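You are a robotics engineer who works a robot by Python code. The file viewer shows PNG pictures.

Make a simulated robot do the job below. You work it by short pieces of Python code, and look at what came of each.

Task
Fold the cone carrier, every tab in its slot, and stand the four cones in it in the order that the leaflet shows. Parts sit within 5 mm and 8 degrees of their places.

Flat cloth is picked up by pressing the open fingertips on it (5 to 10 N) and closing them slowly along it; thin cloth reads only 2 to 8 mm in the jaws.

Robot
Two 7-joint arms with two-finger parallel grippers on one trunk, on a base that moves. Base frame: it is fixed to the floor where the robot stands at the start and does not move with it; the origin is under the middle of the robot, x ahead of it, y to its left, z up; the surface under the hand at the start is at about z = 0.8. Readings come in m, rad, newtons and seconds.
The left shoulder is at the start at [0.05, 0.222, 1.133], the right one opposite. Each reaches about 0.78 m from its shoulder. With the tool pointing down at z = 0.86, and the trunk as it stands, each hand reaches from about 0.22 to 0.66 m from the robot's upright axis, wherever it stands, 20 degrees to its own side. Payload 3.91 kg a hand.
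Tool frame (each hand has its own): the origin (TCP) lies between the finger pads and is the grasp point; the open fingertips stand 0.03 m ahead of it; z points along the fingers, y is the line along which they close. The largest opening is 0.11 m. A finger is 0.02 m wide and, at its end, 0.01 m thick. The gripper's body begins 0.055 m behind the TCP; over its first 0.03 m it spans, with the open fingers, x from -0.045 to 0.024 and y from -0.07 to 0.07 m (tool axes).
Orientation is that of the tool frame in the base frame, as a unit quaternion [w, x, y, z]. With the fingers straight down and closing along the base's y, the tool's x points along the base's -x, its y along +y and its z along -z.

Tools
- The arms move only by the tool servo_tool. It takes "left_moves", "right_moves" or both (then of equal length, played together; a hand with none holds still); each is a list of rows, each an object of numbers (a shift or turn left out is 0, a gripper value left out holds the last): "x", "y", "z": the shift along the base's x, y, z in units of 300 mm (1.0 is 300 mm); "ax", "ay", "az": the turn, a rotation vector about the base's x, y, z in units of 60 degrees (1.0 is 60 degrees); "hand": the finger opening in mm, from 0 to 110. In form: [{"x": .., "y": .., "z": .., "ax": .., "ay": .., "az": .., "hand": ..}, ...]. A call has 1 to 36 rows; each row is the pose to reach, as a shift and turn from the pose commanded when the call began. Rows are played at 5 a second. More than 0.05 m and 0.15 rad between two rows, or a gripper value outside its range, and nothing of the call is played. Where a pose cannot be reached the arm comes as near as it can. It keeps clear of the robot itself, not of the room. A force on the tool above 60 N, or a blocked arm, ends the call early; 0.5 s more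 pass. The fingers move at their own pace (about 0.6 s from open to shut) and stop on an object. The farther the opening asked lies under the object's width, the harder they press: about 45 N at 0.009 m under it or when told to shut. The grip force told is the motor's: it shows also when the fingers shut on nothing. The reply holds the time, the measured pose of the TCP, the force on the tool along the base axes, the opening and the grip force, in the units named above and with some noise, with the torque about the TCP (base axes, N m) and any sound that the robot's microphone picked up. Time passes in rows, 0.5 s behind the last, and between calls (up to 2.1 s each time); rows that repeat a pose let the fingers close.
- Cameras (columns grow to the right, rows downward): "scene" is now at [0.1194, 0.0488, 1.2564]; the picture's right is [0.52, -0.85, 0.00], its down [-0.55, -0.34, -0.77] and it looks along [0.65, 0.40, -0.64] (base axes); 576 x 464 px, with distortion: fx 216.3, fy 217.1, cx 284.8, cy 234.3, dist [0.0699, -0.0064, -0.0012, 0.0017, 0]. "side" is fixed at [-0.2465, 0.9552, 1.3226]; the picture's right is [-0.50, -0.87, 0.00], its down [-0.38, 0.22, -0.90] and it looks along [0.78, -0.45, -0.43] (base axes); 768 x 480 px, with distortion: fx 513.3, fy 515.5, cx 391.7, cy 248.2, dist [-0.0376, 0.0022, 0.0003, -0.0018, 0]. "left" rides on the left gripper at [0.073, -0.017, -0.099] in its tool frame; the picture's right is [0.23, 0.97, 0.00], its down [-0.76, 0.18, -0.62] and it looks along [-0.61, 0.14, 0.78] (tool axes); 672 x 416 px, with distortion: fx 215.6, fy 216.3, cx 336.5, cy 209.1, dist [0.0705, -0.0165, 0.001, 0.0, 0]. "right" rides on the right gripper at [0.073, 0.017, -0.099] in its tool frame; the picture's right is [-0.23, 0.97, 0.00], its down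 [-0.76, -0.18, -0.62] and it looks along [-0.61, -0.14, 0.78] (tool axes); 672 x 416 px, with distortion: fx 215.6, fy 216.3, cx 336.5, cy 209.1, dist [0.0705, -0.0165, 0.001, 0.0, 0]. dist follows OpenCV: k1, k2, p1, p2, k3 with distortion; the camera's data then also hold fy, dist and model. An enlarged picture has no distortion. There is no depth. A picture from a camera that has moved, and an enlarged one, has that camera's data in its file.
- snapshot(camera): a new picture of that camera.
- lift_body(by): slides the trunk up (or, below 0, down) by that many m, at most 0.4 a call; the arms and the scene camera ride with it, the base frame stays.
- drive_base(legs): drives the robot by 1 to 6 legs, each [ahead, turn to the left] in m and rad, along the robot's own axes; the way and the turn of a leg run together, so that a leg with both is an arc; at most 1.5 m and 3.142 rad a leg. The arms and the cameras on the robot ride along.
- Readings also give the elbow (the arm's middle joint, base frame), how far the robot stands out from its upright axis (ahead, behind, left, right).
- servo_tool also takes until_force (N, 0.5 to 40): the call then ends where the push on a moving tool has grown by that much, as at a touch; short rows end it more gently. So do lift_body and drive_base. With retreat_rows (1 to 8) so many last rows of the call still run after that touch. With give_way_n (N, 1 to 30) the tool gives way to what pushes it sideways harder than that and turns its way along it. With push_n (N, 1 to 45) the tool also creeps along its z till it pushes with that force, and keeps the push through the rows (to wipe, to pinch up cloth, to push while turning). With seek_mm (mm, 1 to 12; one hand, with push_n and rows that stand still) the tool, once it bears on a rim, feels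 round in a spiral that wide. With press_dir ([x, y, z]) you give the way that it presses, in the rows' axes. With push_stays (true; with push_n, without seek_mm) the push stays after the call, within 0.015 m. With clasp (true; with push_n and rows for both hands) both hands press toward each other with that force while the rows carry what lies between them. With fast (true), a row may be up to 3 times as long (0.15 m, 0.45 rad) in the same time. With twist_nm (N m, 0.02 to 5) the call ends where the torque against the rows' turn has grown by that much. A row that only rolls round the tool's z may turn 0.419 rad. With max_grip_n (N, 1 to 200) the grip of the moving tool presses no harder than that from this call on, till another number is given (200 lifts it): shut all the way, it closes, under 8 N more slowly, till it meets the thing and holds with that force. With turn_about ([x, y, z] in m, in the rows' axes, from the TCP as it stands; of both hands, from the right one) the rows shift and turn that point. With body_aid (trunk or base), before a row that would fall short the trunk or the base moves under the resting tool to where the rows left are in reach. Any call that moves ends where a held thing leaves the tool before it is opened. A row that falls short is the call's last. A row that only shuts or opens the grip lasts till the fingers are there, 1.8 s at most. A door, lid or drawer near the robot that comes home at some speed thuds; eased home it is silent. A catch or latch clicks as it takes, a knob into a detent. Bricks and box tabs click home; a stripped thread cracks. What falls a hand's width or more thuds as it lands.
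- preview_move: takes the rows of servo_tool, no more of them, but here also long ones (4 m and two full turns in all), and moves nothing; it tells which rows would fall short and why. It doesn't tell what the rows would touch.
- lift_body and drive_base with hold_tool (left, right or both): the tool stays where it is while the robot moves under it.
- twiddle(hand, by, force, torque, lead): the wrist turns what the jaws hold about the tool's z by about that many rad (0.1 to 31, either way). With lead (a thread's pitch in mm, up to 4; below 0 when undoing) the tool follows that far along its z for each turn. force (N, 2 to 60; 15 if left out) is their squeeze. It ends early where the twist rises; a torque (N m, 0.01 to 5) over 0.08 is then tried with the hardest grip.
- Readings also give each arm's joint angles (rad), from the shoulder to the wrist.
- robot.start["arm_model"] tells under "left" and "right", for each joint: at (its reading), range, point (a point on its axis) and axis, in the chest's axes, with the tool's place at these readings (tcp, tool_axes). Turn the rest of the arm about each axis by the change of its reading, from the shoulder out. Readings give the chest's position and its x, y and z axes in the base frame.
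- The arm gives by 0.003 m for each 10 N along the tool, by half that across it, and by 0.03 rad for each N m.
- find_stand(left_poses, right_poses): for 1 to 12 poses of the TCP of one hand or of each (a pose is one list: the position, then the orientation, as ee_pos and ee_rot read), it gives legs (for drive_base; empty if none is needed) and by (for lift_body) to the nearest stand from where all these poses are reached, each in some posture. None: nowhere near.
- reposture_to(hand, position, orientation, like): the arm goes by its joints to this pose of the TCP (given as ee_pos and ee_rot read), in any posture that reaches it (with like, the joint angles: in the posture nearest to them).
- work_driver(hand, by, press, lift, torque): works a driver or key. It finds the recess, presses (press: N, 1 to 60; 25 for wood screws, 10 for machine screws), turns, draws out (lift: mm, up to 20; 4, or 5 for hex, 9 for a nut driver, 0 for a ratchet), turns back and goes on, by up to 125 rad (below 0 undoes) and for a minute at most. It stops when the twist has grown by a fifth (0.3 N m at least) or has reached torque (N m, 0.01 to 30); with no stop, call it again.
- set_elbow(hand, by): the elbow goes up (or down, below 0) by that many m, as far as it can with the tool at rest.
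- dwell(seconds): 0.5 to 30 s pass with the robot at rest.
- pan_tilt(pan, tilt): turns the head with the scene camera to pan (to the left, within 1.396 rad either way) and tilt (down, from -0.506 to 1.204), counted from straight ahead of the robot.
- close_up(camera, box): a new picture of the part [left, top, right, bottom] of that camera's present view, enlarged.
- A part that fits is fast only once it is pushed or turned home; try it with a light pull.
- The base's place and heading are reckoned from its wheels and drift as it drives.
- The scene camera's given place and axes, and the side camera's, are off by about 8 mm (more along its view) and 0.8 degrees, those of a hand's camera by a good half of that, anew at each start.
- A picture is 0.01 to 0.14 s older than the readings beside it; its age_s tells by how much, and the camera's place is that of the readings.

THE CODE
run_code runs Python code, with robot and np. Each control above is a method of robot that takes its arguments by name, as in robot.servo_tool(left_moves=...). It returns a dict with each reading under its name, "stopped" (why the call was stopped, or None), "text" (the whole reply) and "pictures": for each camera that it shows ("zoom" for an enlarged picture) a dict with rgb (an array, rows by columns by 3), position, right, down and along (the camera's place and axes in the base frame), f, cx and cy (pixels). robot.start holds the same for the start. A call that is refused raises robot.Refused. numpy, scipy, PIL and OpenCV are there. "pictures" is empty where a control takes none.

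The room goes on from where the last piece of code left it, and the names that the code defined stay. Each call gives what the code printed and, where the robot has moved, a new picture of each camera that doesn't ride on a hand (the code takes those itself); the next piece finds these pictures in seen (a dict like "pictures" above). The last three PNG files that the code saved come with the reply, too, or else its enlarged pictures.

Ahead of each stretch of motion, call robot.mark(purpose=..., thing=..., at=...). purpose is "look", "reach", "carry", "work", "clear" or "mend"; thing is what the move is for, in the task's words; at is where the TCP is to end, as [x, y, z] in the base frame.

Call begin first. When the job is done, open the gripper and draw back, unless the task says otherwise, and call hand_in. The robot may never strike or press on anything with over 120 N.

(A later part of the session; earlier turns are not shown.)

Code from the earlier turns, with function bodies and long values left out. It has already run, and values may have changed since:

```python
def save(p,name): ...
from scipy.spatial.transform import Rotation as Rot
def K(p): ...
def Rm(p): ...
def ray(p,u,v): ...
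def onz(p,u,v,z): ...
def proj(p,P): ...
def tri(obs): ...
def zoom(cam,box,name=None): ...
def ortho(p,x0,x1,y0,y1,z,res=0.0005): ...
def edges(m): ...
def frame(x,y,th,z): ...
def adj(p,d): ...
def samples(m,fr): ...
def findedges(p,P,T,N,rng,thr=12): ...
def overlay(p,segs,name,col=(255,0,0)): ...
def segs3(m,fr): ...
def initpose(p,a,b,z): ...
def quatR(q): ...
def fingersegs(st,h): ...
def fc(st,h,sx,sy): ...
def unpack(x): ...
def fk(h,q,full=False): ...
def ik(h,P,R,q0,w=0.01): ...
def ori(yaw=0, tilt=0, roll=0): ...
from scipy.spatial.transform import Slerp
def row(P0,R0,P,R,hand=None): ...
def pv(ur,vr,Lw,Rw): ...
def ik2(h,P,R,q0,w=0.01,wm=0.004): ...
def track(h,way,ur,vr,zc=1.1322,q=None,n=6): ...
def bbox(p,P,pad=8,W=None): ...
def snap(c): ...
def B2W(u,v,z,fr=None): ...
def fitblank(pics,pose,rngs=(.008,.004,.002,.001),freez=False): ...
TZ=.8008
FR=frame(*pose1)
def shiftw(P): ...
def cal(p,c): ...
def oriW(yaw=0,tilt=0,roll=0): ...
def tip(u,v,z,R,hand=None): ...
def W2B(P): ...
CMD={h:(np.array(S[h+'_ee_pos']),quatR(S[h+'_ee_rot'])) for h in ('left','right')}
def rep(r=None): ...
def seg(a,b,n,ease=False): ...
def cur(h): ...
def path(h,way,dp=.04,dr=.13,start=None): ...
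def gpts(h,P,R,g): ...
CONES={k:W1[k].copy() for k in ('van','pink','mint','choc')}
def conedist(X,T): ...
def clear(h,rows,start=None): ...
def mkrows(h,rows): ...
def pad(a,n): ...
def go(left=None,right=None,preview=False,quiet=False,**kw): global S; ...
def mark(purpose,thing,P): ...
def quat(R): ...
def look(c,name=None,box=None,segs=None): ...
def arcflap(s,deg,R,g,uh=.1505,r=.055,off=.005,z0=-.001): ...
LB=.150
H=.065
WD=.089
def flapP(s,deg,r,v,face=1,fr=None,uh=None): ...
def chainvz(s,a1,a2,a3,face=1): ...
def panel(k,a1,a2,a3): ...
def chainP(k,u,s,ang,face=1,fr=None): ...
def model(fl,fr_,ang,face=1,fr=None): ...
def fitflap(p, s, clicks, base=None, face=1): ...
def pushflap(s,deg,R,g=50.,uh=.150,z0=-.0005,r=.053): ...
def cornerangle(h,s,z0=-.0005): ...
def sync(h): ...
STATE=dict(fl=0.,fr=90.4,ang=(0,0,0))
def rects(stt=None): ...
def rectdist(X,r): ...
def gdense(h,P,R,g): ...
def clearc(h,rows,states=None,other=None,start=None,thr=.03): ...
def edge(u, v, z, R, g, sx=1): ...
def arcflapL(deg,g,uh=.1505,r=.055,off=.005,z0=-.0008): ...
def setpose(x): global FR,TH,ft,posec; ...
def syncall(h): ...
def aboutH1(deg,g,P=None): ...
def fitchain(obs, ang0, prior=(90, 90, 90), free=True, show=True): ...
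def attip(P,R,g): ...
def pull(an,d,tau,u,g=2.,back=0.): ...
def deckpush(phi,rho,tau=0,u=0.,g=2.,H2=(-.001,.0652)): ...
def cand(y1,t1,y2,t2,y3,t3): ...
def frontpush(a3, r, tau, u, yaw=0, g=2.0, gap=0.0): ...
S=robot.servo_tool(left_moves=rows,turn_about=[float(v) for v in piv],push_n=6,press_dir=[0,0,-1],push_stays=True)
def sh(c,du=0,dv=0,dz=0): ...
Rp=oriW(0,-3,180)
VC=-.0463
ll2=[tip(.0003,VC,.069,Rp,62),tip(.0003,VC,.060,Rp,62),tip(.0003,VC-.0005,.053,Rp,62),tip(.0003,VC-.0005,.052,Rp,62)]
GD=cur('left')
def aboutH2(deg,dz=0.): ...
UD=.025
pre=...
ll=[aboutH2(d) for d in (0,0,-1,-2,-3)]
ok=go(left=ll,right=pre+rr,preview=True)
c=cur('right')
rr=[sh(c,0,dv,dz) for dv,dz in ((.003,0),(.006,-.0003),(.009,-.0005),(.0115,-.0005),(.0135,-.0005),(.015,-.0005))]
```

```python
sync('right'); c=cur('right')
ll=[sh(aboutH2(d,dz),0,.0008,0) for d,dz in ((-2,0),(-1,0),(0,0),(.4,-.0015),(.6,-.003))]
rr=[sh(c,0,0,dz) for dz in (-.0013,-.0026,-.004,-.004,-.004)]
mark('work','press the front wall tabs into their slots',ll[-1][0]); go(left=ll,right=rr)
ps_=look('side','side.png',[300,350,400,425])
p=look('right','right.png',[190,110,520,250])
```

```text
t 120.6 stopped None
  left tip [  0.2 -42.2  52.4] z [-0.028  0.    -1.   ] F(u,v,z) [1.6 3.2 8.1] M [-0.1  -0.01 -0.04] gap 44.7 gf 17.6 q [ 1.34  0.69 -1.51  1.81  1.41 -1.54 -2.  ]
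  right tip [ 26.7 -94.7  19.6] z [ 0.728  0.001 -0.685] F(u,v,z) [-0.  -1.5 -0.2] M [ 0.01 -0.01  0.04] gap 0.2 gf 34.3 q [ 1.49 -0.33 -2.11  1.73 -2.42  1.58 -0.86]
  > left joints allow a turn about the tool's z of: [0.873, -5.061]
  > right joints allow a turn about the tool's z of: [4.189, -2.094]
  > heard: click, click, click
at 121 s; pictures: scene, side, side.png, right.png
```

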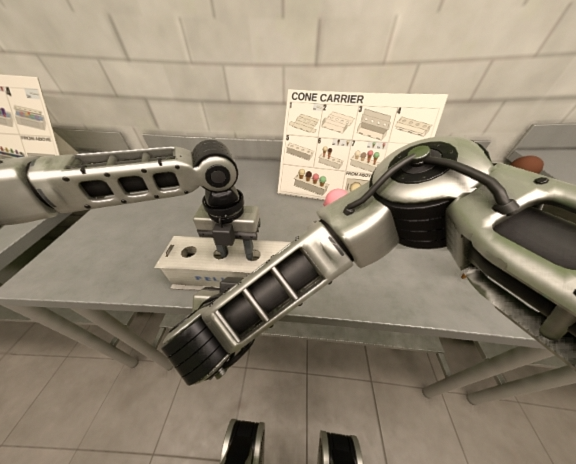

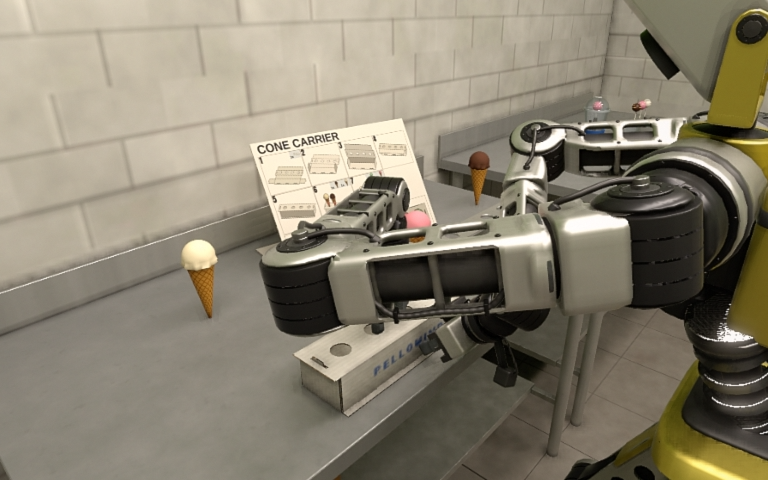

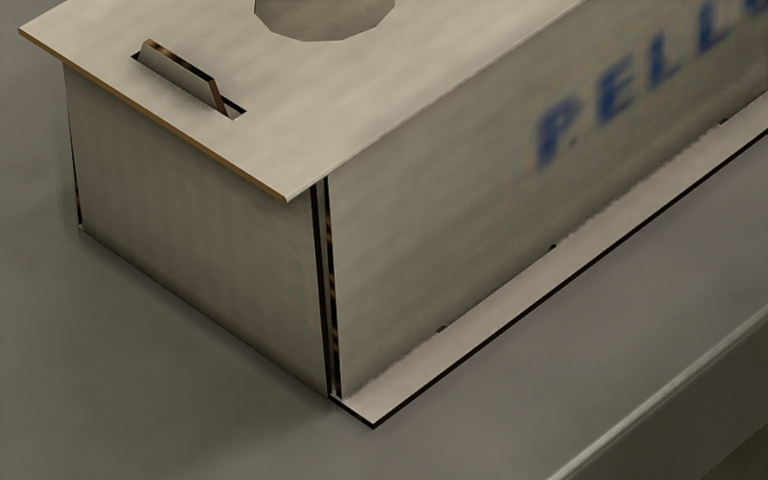

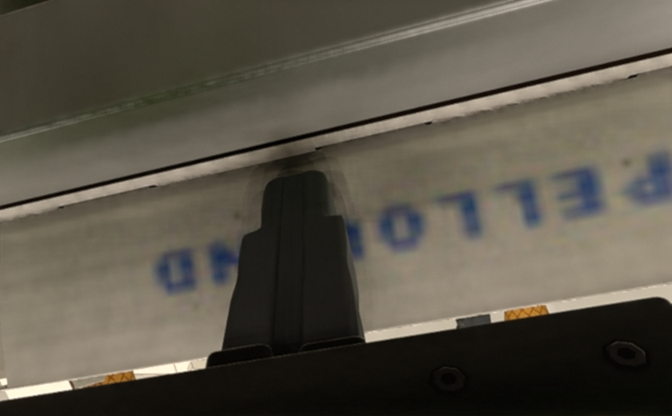

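```python
syncall('right')
rr=path('right',[tip(.03,-.110,.028,oriW(0,47,0),2),tip(.09,-.135,.06,oriW(2,44,0),2),tip(.20,-.125,.12,oriW(5,36,0),2),tip(.25,-.10,.17,oriW(8,30,0),2)],dp=.04)
c=cur('left'); up=sh(c,0,-.0005,.002)
ll=[c,c,up,(up[0],up[1],62.),(up[0],up[1],62.)]+[sh((up[0],up[1],62.),0,0,dz) for dz in (.012,.03,.05)]
ok=go(left=ll,right=rr,preview=True); clearc('right',rr,states=[dict(STATE,ang=(90,90,90))]*len(rr),other=ll)
if ok:
    mark('clear','cone carrier',ll[-1][0]); go(left=ll,right=rr)
    p2=look('scene','scene.png',[140,215,330,310])
    ps_=look('side','side.png',[280,290,490,425])
    p=look('left','left.png')
```

```text
left 9 rows; clearance mm {'pink': 141, 'table': 48}
right 9 rows; clearance mm {'table': 15}
every row is in reach
right carrier clearance {'deck': (29, 1), 'front': (13, 0), 'hand': (49, 0)}
t 122.9 stopped None
  left tip [ -1.  -43.2 101.5] z [-0.028  0.    -1.   ] F(u,v,z) [0.1 0.1 0.6] M [-0.01  0.01 -0.01] gap 62.0 gf 0.0 q [ 1.42  0.7  -1.45  1.85  1.49 -1.63 -1.99]
  right tip [249.9 -99.3 172.2] z [ 0.491  0.072 -0.868] F(u,v,z) [ 1.   0.1 -0.1] M [ 0.03 -0.02  0.  ] gap 0.2 gf 35.3 q [ 2.    0.71 -1.9   2.46 -1.94  1.31 -1.47]
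  > left joints allow a turn about the tool's z of: [0.873, -5.061]
  > right joints allow a turn about the tool's z of: [4.712, -1.745]
at 123 s; pictures: scene, side, scene.png, side.png, left.png
```

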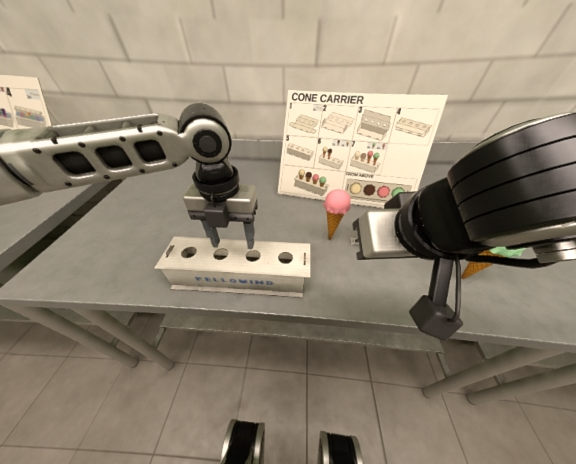

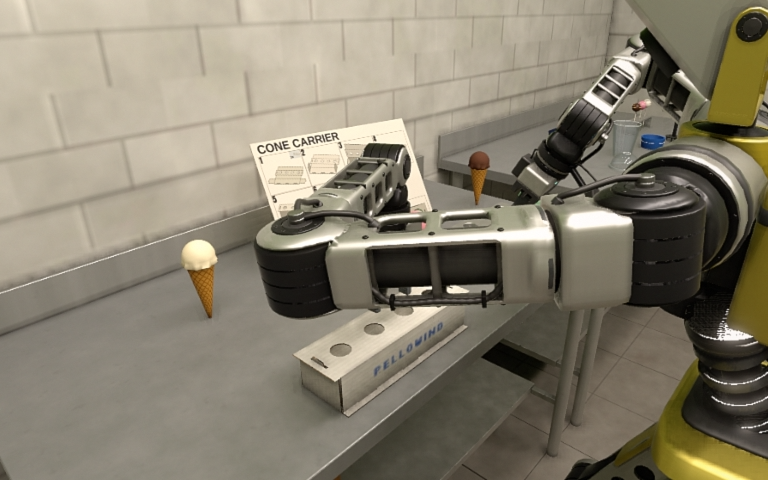

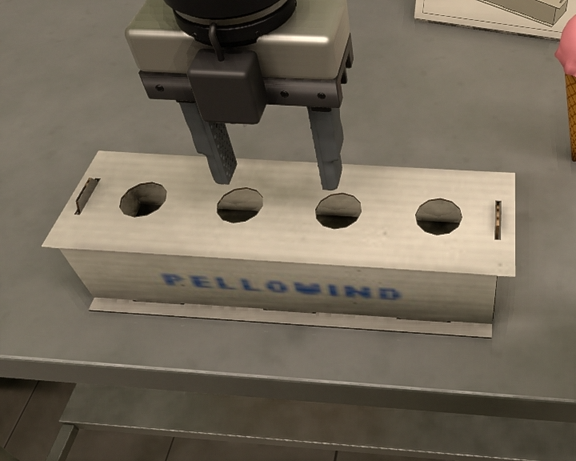

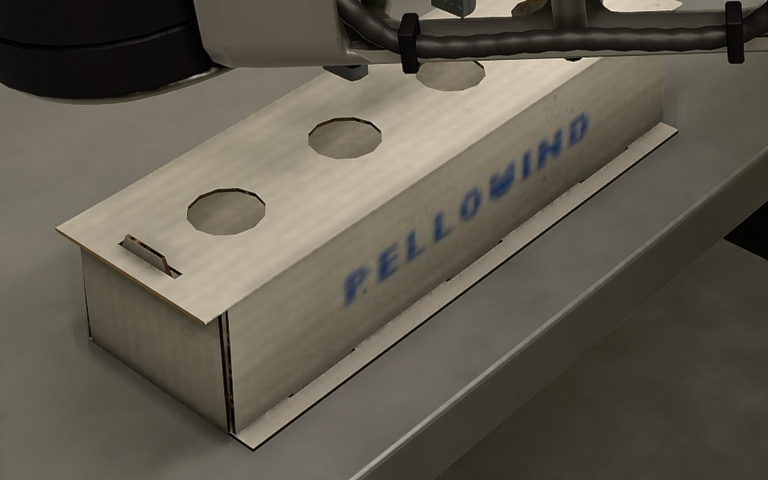

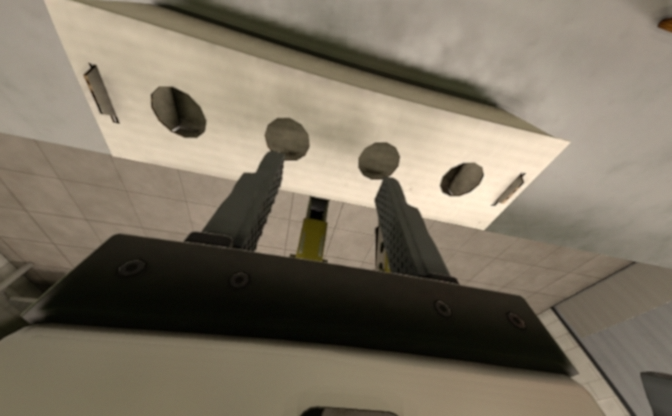

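```python
obs=[(p2,(1,.162,WD+.0013,-1),(515,275)),(p2,(1,-.162,WD+.0013,-1),(42,245)),(p2,(1,.162,-.0013,-1),(515,173)),(p2,(1,-.162,-.0013,-1),(99,151)),(p2,(1,.108,.0453,-1),(439,216.5)),(p2,(1,.036,.0453,-1),(338.5,211)),(p2,(1,-.036,.0453,-1),(240,205)),(p2,(1,-.108,.0453,-1),(143,199.5)),(p2,('b',-LB,-.1013),(89,309)),(p2,('b',LB,-.1013),(491.5,336)),
(p,(1,-.162,WD+.0013,-1),(112,156)),(p,(1,.162,WD+.0013,-1),(486,230)),(p,(1,.162,-.0013,-1),(570,142)),(p,(1,-.036,.0453,-1),(287.5,139)),(p,(1,.036,.0453,-1),(379,161)),
(ps_,(1,-.162,WD+.0013,-1),(205,322)),(ps_,(1,-.162,-.0013,-1),(55,229)),(ps_,('b',-LB,-.1013),(252,447)),(ps_,('b',LB,-.1013),(677,130)),(ps_,(2,-LB,H-.0015,-1),(235,431))]
ang,xp=fitchain(obs,np.array([90.,90,90]))
setpose(xp); STATE['ang']=(90,90,90)
HOLE=[chainP(1,u,.0453,ang,-1) for u in (-.108,-.036,.036,.108)]; print([(W2B(h)*1000).round(1) for h in HOLE])
def conesegs(T,ax=np.array([0,0,1.]),cam=None):
    d=T-cam['position']; s=np.cross(d,ax); s/=np.linalg.norm(s); f=np.cross(ax,s)
    Sg=[(T+k*.003*s,T+ax*.105+k*.0226*s) for k in (1,-1)]+[(T,T+ax*.16)]
    C=T+ax*.128; e=np.cross(s,(C-cam['position'])); e/=np.linalg.norm(e)
    P=[C+.028*(np.cos(t)*s+np.sin(t)*e) for t in np.arange(25)*np.pi/12]
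    return Sg+list(zip(P[:-1],P[1:]))
def conelook(c,T,name=None,ax=np.array([0,0,1.]),pad=6,draw=True):
    p=cal(snap(c),c); b=bbox(p,[T+ax*z+np.array([a,b_,0]) for z in (-.005,.16) for a in (-.035,.035) for b_ in (-.035,.035)],pad)
    q=cal(zoom(c,b),c)
    if name: overlay(q,conesegs(T,ax,q) if draw else [],name)
    return q
for k,T in CONES.items(): T[2]=TZ; print(k,(W2B(T)*1000).round(1))
conelook('scene',CONES['van'],'z1.png'); conelook('side',CONES['van'],'z2.png');
```

```text
angles [92.3 86.5 91.9] shift [-1.1  5.  -1.1] yaw 0.3 res [ 2.  0. -1.  0.  1. -0.  0. -1.  1.  1.  0.  0. -0.  0. -0.  0.  1. -1.  1. -0. -1.  1. -0.  1.  4. -1.  1.  3.  1.  2. -0. -0. -0.  0. -1.  2.  1. -0. -1.
  2.]
[array([-108. ,  -47.9,   67.4]), array([-36. , -47.9,  67.4]), array([ 36. , -47.9,  67.4]), array([108. , -47.9,  67.4])]
van [-141.9  281.5    0. ]
pink [219.4  78.    0. ]
mint [507.5 -21.3   0. ]
choc [691.8 236.2   0. ]
at 123 s; pictures: z1.png, z2.png
```

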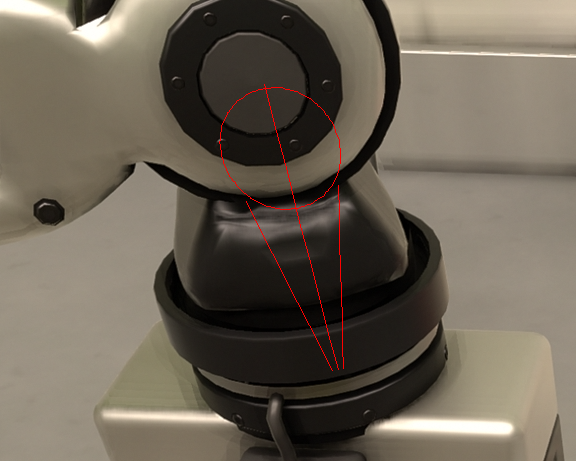

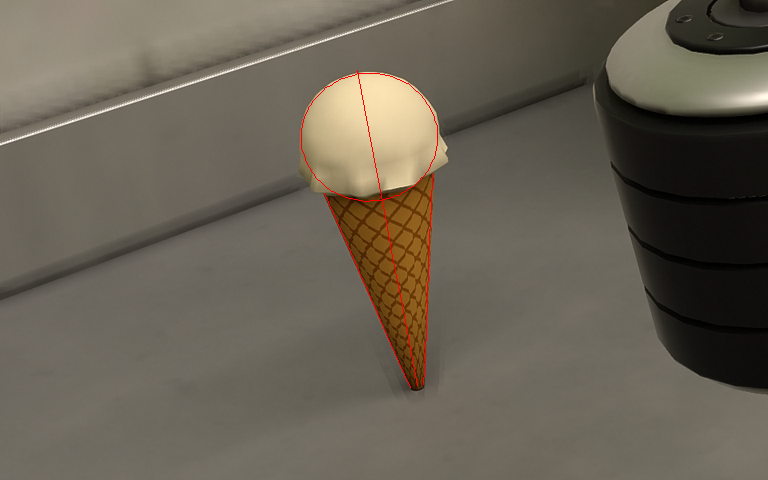

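```python
ZG=.0885; EP=.007
def grasp(T,R,g,back=0.,dz=0.):
    hz=R[:,2]*[1,1,0]; hz/=np.linalg.norm(hz)
    return (T+[0,0,ZG+dz]-(.03-EP)*R[:,2]-back*hz,R,g)
syncall('left'); Rv=oriW(-3,67,180); Tv=CONES['van']
ll=path('left',[tip(-.02,-.01,.125,oriW(0,12,180),70),tip(-.09,.11,.135,oriW(-2,45,180),85),grasp(Tv,Rv,85,.075,.012),grasp(Tv,Rv,85,.055,.005)],dp=.04,dr=.14)
ok=go(left=ll+[grasp(Tv,Rv,85,.025),grasp(Tv,Rv,85)],preview=True); clearc('left',ll,other=[cur('right')],thr=.06)
if ok:
    mark('reach','vanilla cone',grasp(Tv,Rv,85)[0]); go(left=ll)
    p=look('left','left.png',None,conesegs(Tv,cam=cal(snap('left'),'left'))+fingersegs(S,'left'))
    q=conelook('left',Tv,'z1.png')
    q2=conelook('side',Tv,'z2.png',pad=25)
```

```text
left 14 rows; clearance mm {'van': 16, 'table': 76}
every row is in reach
left carrier clearance {'back': (49, 0), 'deck': (40, 0), 'front': (56, 0), 'hand': (122, 0)}
t 125.8 stopped None
  left tip [-144.3  232.1   93.2] z [ 0.921 -0.048 -0.387] F(u,v,z) [ 0.5  0.4 -0.7] M [-0.04  0.03  0.02] gap 85.2 gf 0.0 q [ 1.1   0.81 -1.38  1.34  0.15 -0.5  -1.85]
  right tip [ 250.2 -105.6  172. ] z [ 0.495  0.064 -0.867] F(u,v,z) [ 0.7 -0.4  0.7] M [-0.01 -0.03  0.  ] gap 0.2 gf 34.4 q [ 2.    0.71 -1.9   2.46 -1.94  1.31 -1.47]
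  > left joints allow a turn about the tool's z of: [2.269, -5.585]
at 126 s; pictures: scene, side, left.png, z1.png, z2.png
```

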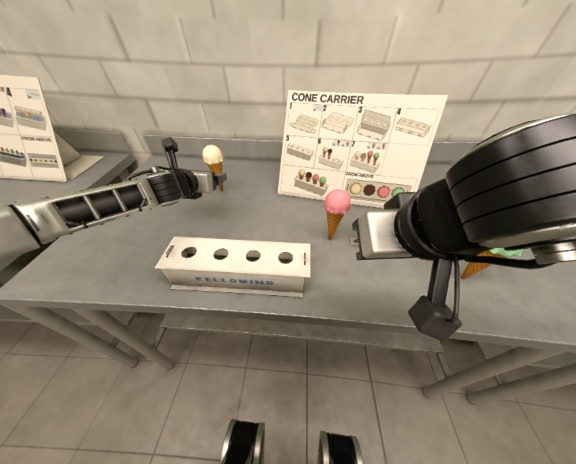

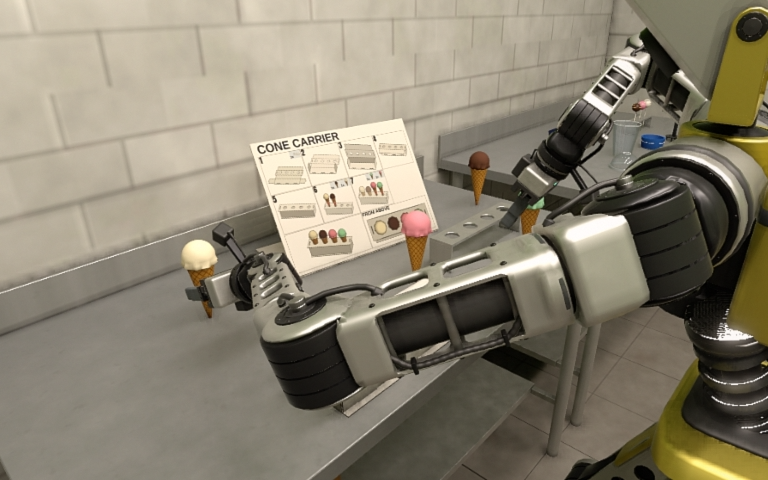

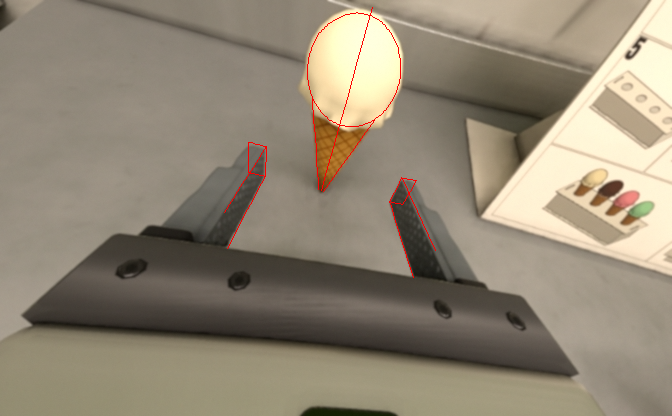

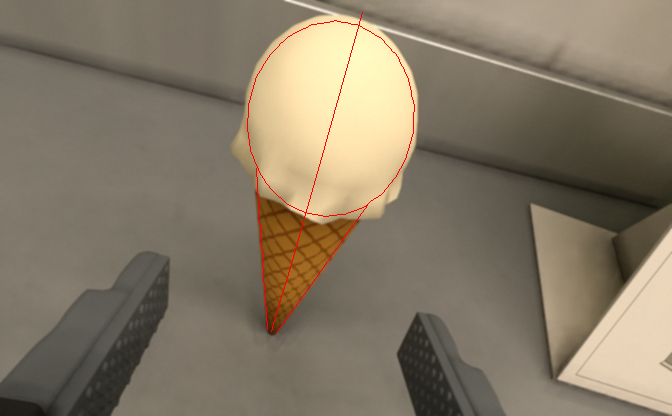

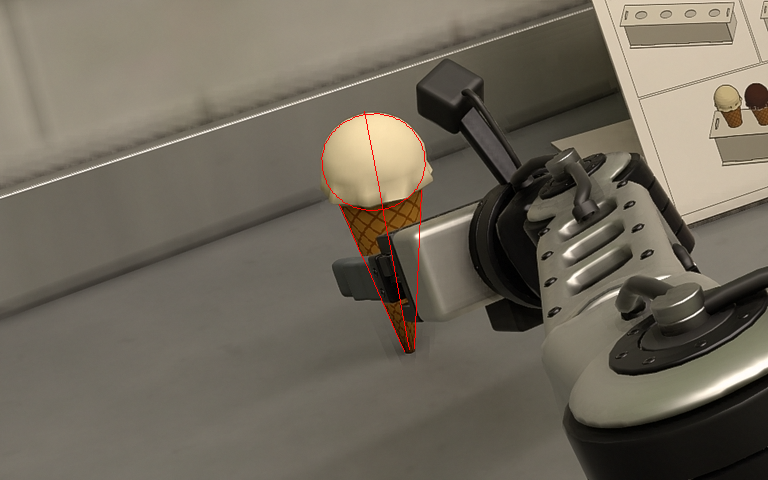

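```python
syncall('left')
ll=[grasp(Tv,Rv,80,.035,.002),grasp(Tv,Rv,74,.017),grasp(Tv,Rv,66,.005),grasp(Tv,Rv,60)]
go(left=ll)
def inhand(h,T):
    R=quatR(S[h+'_ee_rot']); return R.T@(T+[0,0,ZG]-np.array(S[h+'_ee_pos']))
print('cone axis in tool',(inhand('left',Tv)*1000).round(1))
q=conelook('left',Tv,'z1.png')
```

```text
t 127.1 stopped None
  left tip [-141.2  289.2   83.1] z [ 0.918 -0.048 -0.394] F(u,v,z) [-0.4  0.3  0. ] M [-0.05 -0.02 -0.03] gap 60.0 gf 0.0 q [ 1.19  0.61 -1.46  0.95  0.29 -0.33 -1.94]
  right tip [ 250.2 -105.5  172. ] z [ 0.495  0.064 -0.867] F(u,v,z) [-0.8 -1.3  0.7] M [ 0.   -0.03  0.  ] gap 0.2 gf 34.8 q [ 2.    0.71 -1.9   2.46 -1.94  1.31 -1.47]
  > left joints allow a turn about the tool's z of: [2.443, -6.283]
cone axis in tool [ 1.9 -0.3 20.8]
at 127 s; pictures: scene, side, z1.png
```

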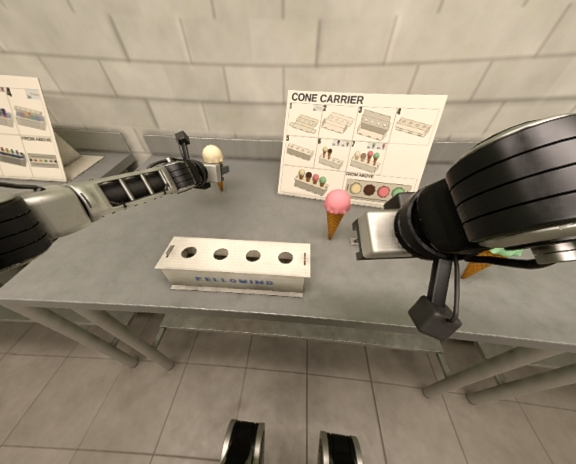

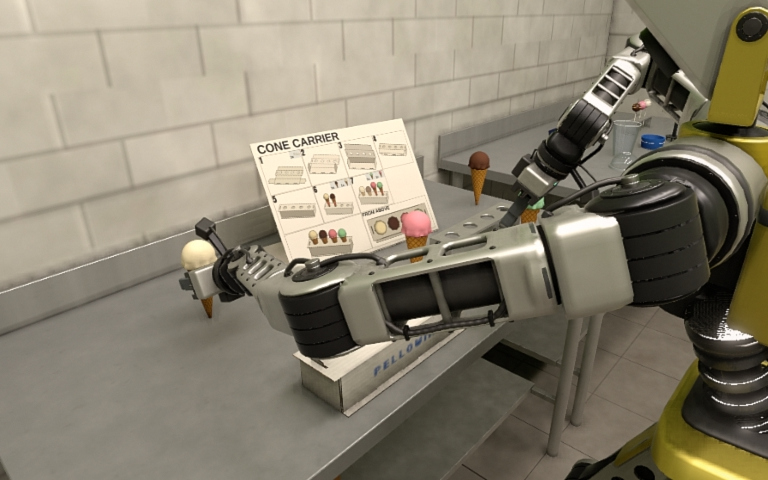

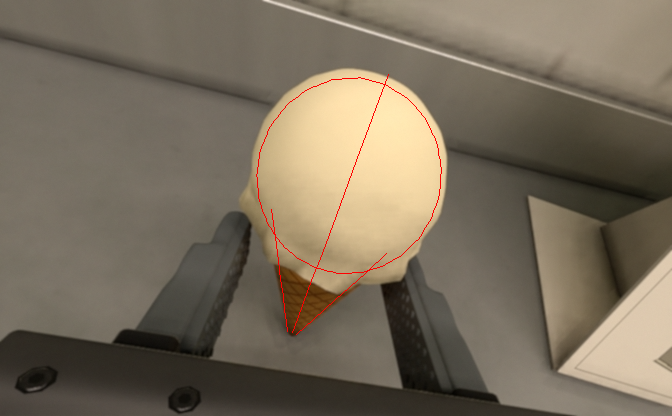

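```python
c=cur('left'); go(left=[(c[0],c[1],20.)]*2,max_grip_n=8)
def hold(h,T):
    R=quatR(S[h+'_ee_rot']); return R.T@(T-np.array(S[h+'_ee_pos'])), R.T@np.array([0,0,1.])
HT,HA=hold('left',Tv)
def heldcone(h):
    R=quatR(S[h+'_ee_rot']); return np.array(S[h+'_ee_pos'])+R@HT, R@HA
q=conelook('left',Tv,'z1.png'); q=conelook('side',Tv,'z2.png',pad=20)
```

```text
t 128.8 stopped None
  left tip [-141.4  289.    83.6] z [ 0.918 -0.048 -0.394] F(u,v,z) [-0.3 -0.4  0.2] M [0.01 0.01 0.  ] gap 42.4 gf 11.5 q [ 1.19  0.61 -1.46  0.95  0.29 -0.33 -1.94]
  right tip [ 250.3 -105.5  172. ] z [ 0.495  0.066 -0.866] F(u,v,z) [ 0.1 -0.4  0.1] M [ 0.    0.04 -0.02] gap 0.2 gf 34.5 q [ 2.    0.71 -1.9   2.46 -1.94  1.31 -1.47]
  > left joints allow a turn about the tool's z of: [2.443, -6.283]
at 129 s; pictures: scene, side, z1.png, z2.png
```

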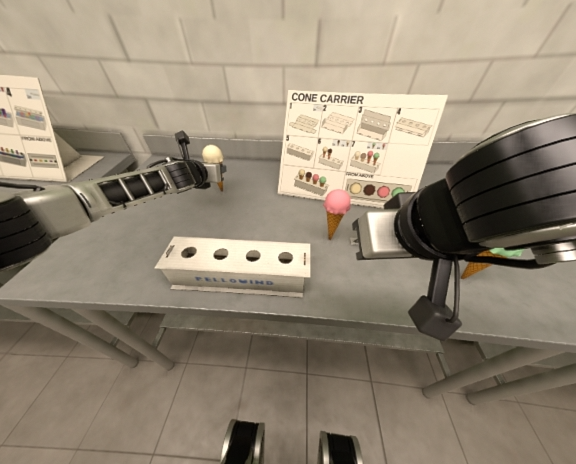

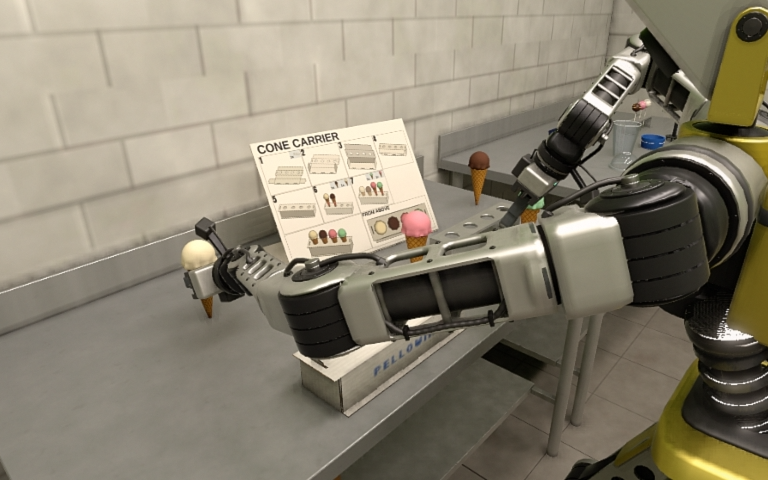

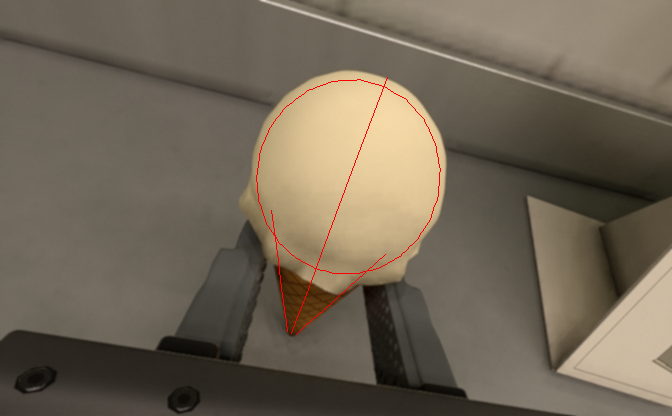

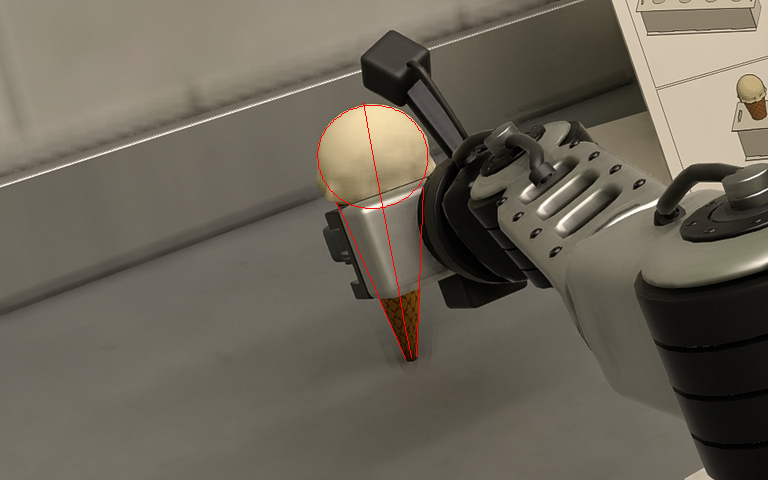

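```python
from scipy.interpolate import PchipInterpolator
def smooth(h,way,dp=.035,dr=.13,start=None,nmin=3):
    W_=[start or cur(h)]+list(way); P=np.array([w[0] for w in W_]); Rs=Rot.from_matrix([w[1] for w in W_])
    d=np.maximum(np.linalg.norm(np.diff(P,axis=0),axis=1)/dp,(Rs[1:]*Rs[:-1].inv()).magnitude()/dr)+1e-6; s=np.r_[0,np.cumsum(d)]
    n=max(nmin,int(np.ceil(s[-1]))+2); v=np.ones(n); v[0]=v[-1]=.3; v[1]=v[-2]=.7; t=np.minimum(np.cumsum(v)/v.sum()*s[-1],s[-1])
    f=PchipInterpolator(s,P); sl=Slerp(s,Rs); g=[w[2] for w in W_]
    return [(f(x),sl(x).as_matrix(),float(np.interp(x,s,g))) for x in t]
def withcone(Ttip,Rg0,dyaw,g=20.):
    R=Rot.from_euler('z',dyaw,degrees=True).as_matrix()@Rg0; return (Ttip-R@HT,R,g)
syncall('left'); Rg0=CMD['left'][1]; del CONES['van']
h1=HOLE[0].copy(); h1[2]=TZ
ll=smooth('left',[withcone(Tv+[0,0,.025],Rg0,0),withcone(Tv*.75+h1*.25+[0,0,.085],Rg0,-4),withcone(Tv*.2+h1*.8+[0,0,.10],Rg0,-14),withcone(h1+[0,0,.082],Rg0,-18)])
down=[withcone(h1+[0,0,z],Rg0,-18) for z in (.06,.03,.0015)]
ok=go(left=ll+down,preview=True); clearc('left',ll+down,other=[cur('right')])
if ok:
    mark('carry','vanilla cone',down[-1][0]); go(left=ll)
    T_,A_=heldcone('left')
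    q=conelook('left',T_,'z1.png',A_); q=conelook('side',T_,'z2.png',A_,pad=30); q=conelook('scene',T_,'z3.png',A_,pad=25)
```

```text
left 16 rows; clearance mm {'table': 75}
every row is in reach
left carrier clearance {'flapL': (23, 15), 'tabL': (14, 15), 'deck': (9, 15), 'front': (22, 15), 'hand': (245, 11)}
t 131.9 stopped None
  left tip [-107.8  -42.8  165.4] z [ 0.859 -0.327 -0.393] F(u,v,z) [ 0.2 -0.7 -0.9] M [ 0.02 -0.01 -0.01] gap 42.4 gf 11.4 q [ 1.1   1.65 -1.55  2.48 -0.04 -0.51 -1.68]
  right tip [ 250.2 -105.4  172. ] z [ 0.495  0.066 -0.866] F(u,v,z) [0.2 0.  0. ] M [ 0.01 -0.   -0.02] gap 0.2 gf 34.2 q [ 2.    0.71 -1.9   2.46 -1.94  1.31 -1.47]
  > left joints allow a turn about the tool's z of: [1.222, -4.887]
at 132 s; pictures: scene, side, z1.png, z2.png, z3.png
```

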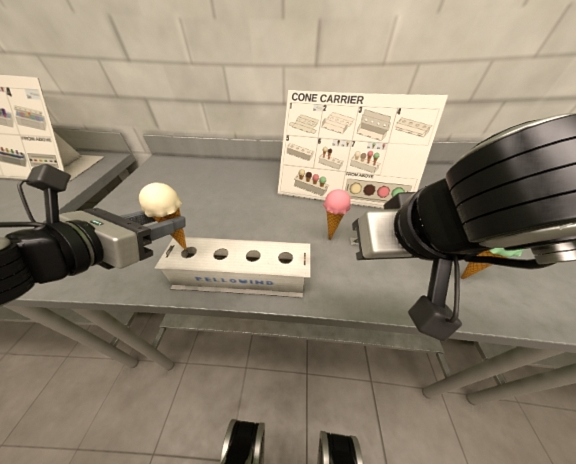

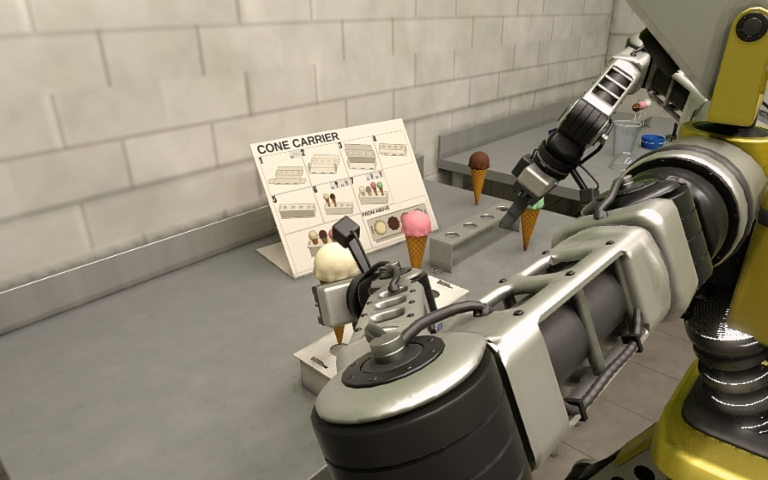

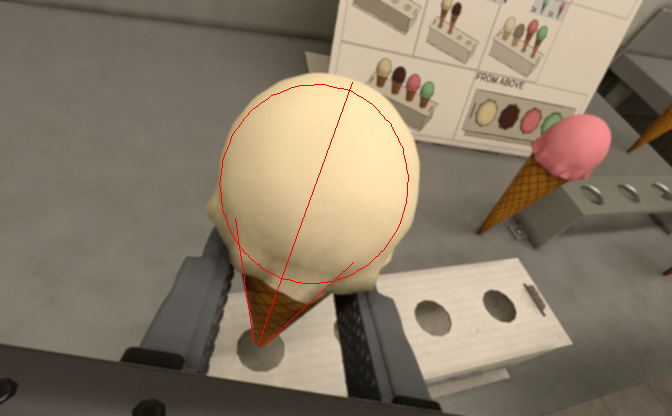

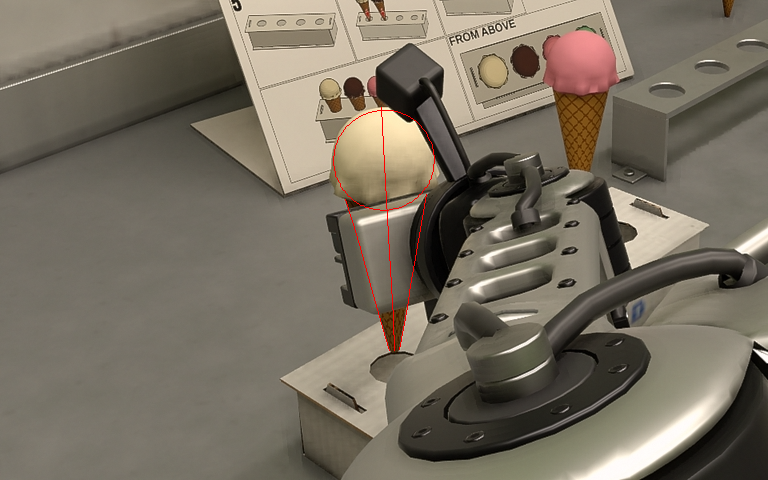

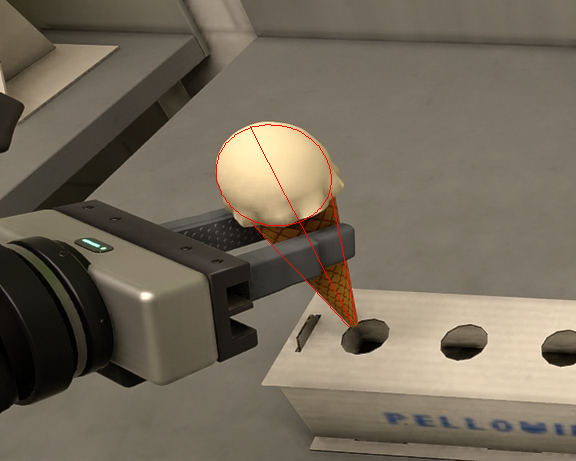

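```python
qs=q; ql=conelook('left',T_,None,A_)
a=onz(qs,365.5,336.5,TZ+.0665); b=onz(ql,260.5,349,TZ+.0665)
print(W2B(a)*1000,W2B(b)*1000,W2B(HOLE[0])*1000,'tip',W2B(T_)*1000,A_)
h1=(a+b+2*HOLE[0])/4; h1[2]=TZ; print(W2B(h1)*1000)
sync('left')
ll=[withcone(h1+[0,0,z],Rg0,-18) for z in (.074,.058,.04,.024,.012,.007)]
go(left=ll)
T_,A_=heldcone('left'); print(W2B(T_)*1000)
q=conelook('scene',T_,'z3.png',A_,pad=12,draw=False)
```

```text
[-107.4978  -47.9018   66.5   ] [-107.2181  -47.9664   66.5   ] [-108.      -47.9038   67.4127] tip [-111.0508  -49.6338   81.8087] [-0.0006 -0.0052  1.    ]
[-107.679   -47.9189    0.    ]
t 133.6 stopped None
  left tip [-101.8  -41.3   89.6] z [ 0.859 -0.327 -0.393] F(u,v,z) [-0.5  0.5 -0.3] M [-0.06  0.02  0.  ] gap 42.4 gf 11.0 q [ 0.94  1.49 -1.67  2.33 -0.54 -0.58 -1.33]
  right tip [ 250.3 -105.5  172. ] z [ 0.495  0.066 -0.866] F(u,v,z) [ 0.6 -0.5  0.4] M [-0.01  0.    0.02] gap 0.2 gf 34.8 q [ 2.    0.71 -1.9   2.46 -1.94  1.31 -1.47]
  > left joints allow a turn about the tool's z of: [1.745, -4.363]
[-104.9854  -48.1539    6.0087]
at 134 s; pictures: scene, side, z3.png
```

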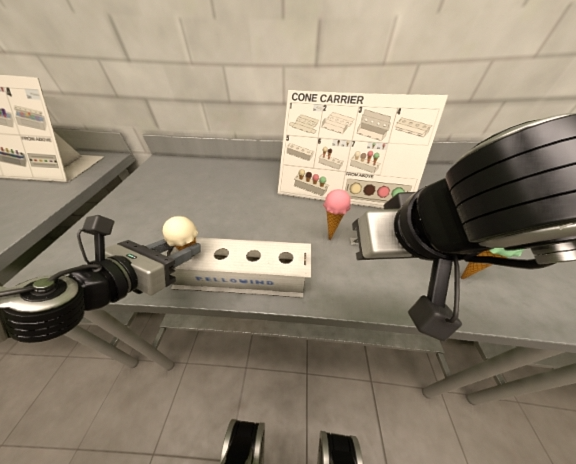

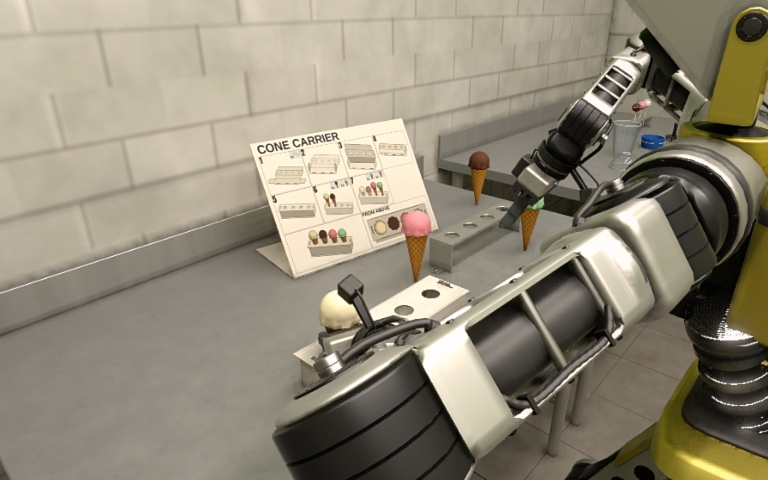

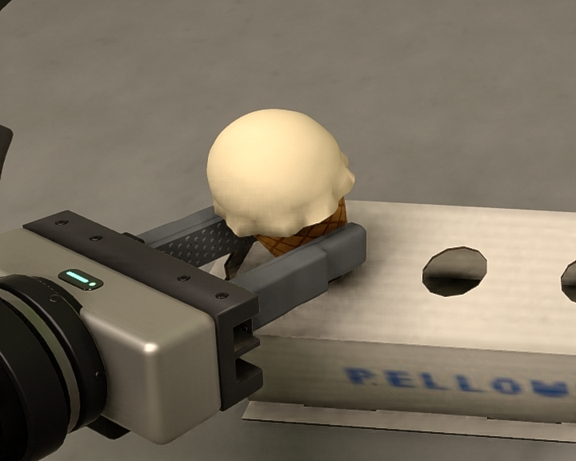

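```python
c=cur('left')
ll=[sh(c,-.001,0,-.002),sh(c,-.0015,0,-.004),sh(c,-.0015,0,-.006)]
go(left=ll,until_force=2)
T_,A_=heldcone('left'); print(W2B(T_)*1000)
```

```text
t 134.9 stopped stopped in row 3 (left hand): the force on the tool changed by as much as was asked; the commanded pose now lies on the row's line, as far along as the tool got
  left tip [-103.4  -40.8   85.5] z [ 0.86  -0.327 -0.392] F(u,v,z) [ 0.3 -0.2  0. ] M [-0.01  0.    0.03] gap 42.4 gf 10.8 q [ 0.93  1.48 -1.67  2.32 -0.57 -0.58 -1.31]
  right tip [ 250.3 -105.6  171.9] z [ 0.495  0.064 -0.867] F(u,v,z) [ 0.3 -0.4 -0.1] M [ 0.   -0.02  0.02] gap 0.2 gf 34.8 q [ 2.    0.71 -1.9   2.46 -1.94  1.31 -1.47]
  > left joints allow a turn about the tool's z of: [1.745, -4.363]
  > stopped in row 3 (left hand): the force on the tool changed by as much as was asked; the commanded pose now lies on the row's line, as far along as the tool got
[-106.5645  -47.5243    1.9308]
at 135 s; pictures: scene, side
```

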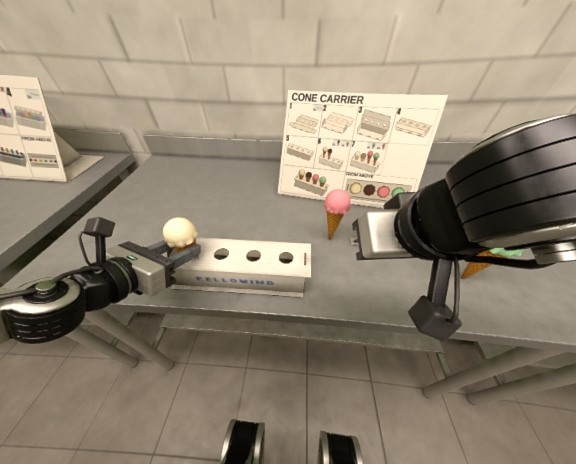

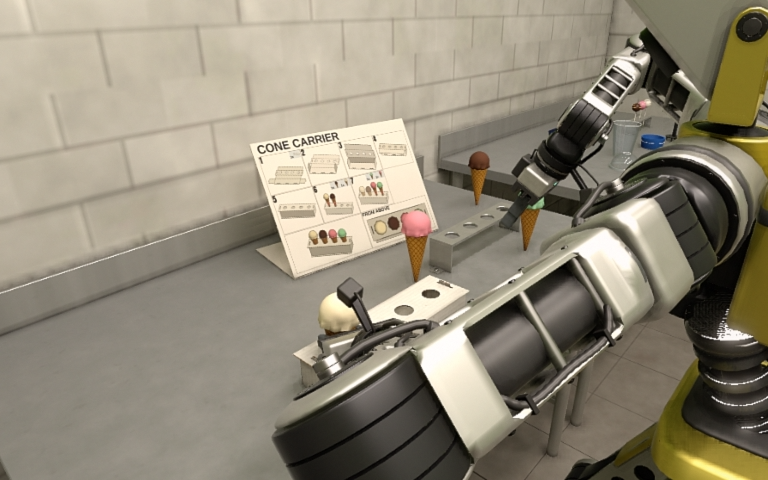

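```python
syncall('left'); c=cur('left'); Rz_=c[1][:,2]*[1,1,0]; Rz_/=np.linalg.norm(Rz_)
CONES['van']=T_*[1,1,0]+[0,0,TZ+.0015]
o=(c[0],c[1],57.)
ll=[o,o]+smooth('left',[(c[0]-.03*Rz_+[0,0,.002],c[1],60.),(c[0]-.06*Rz_+[0,0,.008],c[1],66.),tip(-.215,-.115,.11,oriW(-24,58,180),70)],start=o)
ok=go(left=ll,preview=True); clearc('left',ll[2:],start=o)
if ok:
    mark('clear','vanilla cone',ll[-1][0]); go(left=ll)
    q=conelook('scene',CONES['van'],'z1.png',pad=15); q=conelook('left',CONES['van'],'z2.png',pad=15)
```

```text
left 9 rows; clearance mm {'van': 0, 'table': 76}
every row is in reach
left carrier clearance {'flapL': (12, 1), 'tabL': (3, 1), 'deck': (9, 0), 'front': (12, 1)}
t 138.0 stopped None
  left tip [-215.2 -114.1  108.6] z [ 0.774 -0.347 -0.53 ] F(u,v,z) [ 1.1 -0.2  0.5] M [-0.02 -0.02 -0.06] gap 69.1 gf 0.0 q [ 1.31  2.03 -1.9   2.3  -1.17  0.09 -0.74]
  right tip [ 250.3 -105.6  172. ] z [ 0.495  0.064 -0.867] F(u,v,z) [-0.1 -0.3 -0.3] M [ 0.03  0.   -0.02] gap 0.2 gf 34.4 q [ 2.    0.71 -1.9   2.46 -1.94  1.31 -1.47]
  > left joints allow a turn about the tool's z of: [2.443, -6.283]
at 138 s; pictures: scene, side, z1.png, z2.png
```

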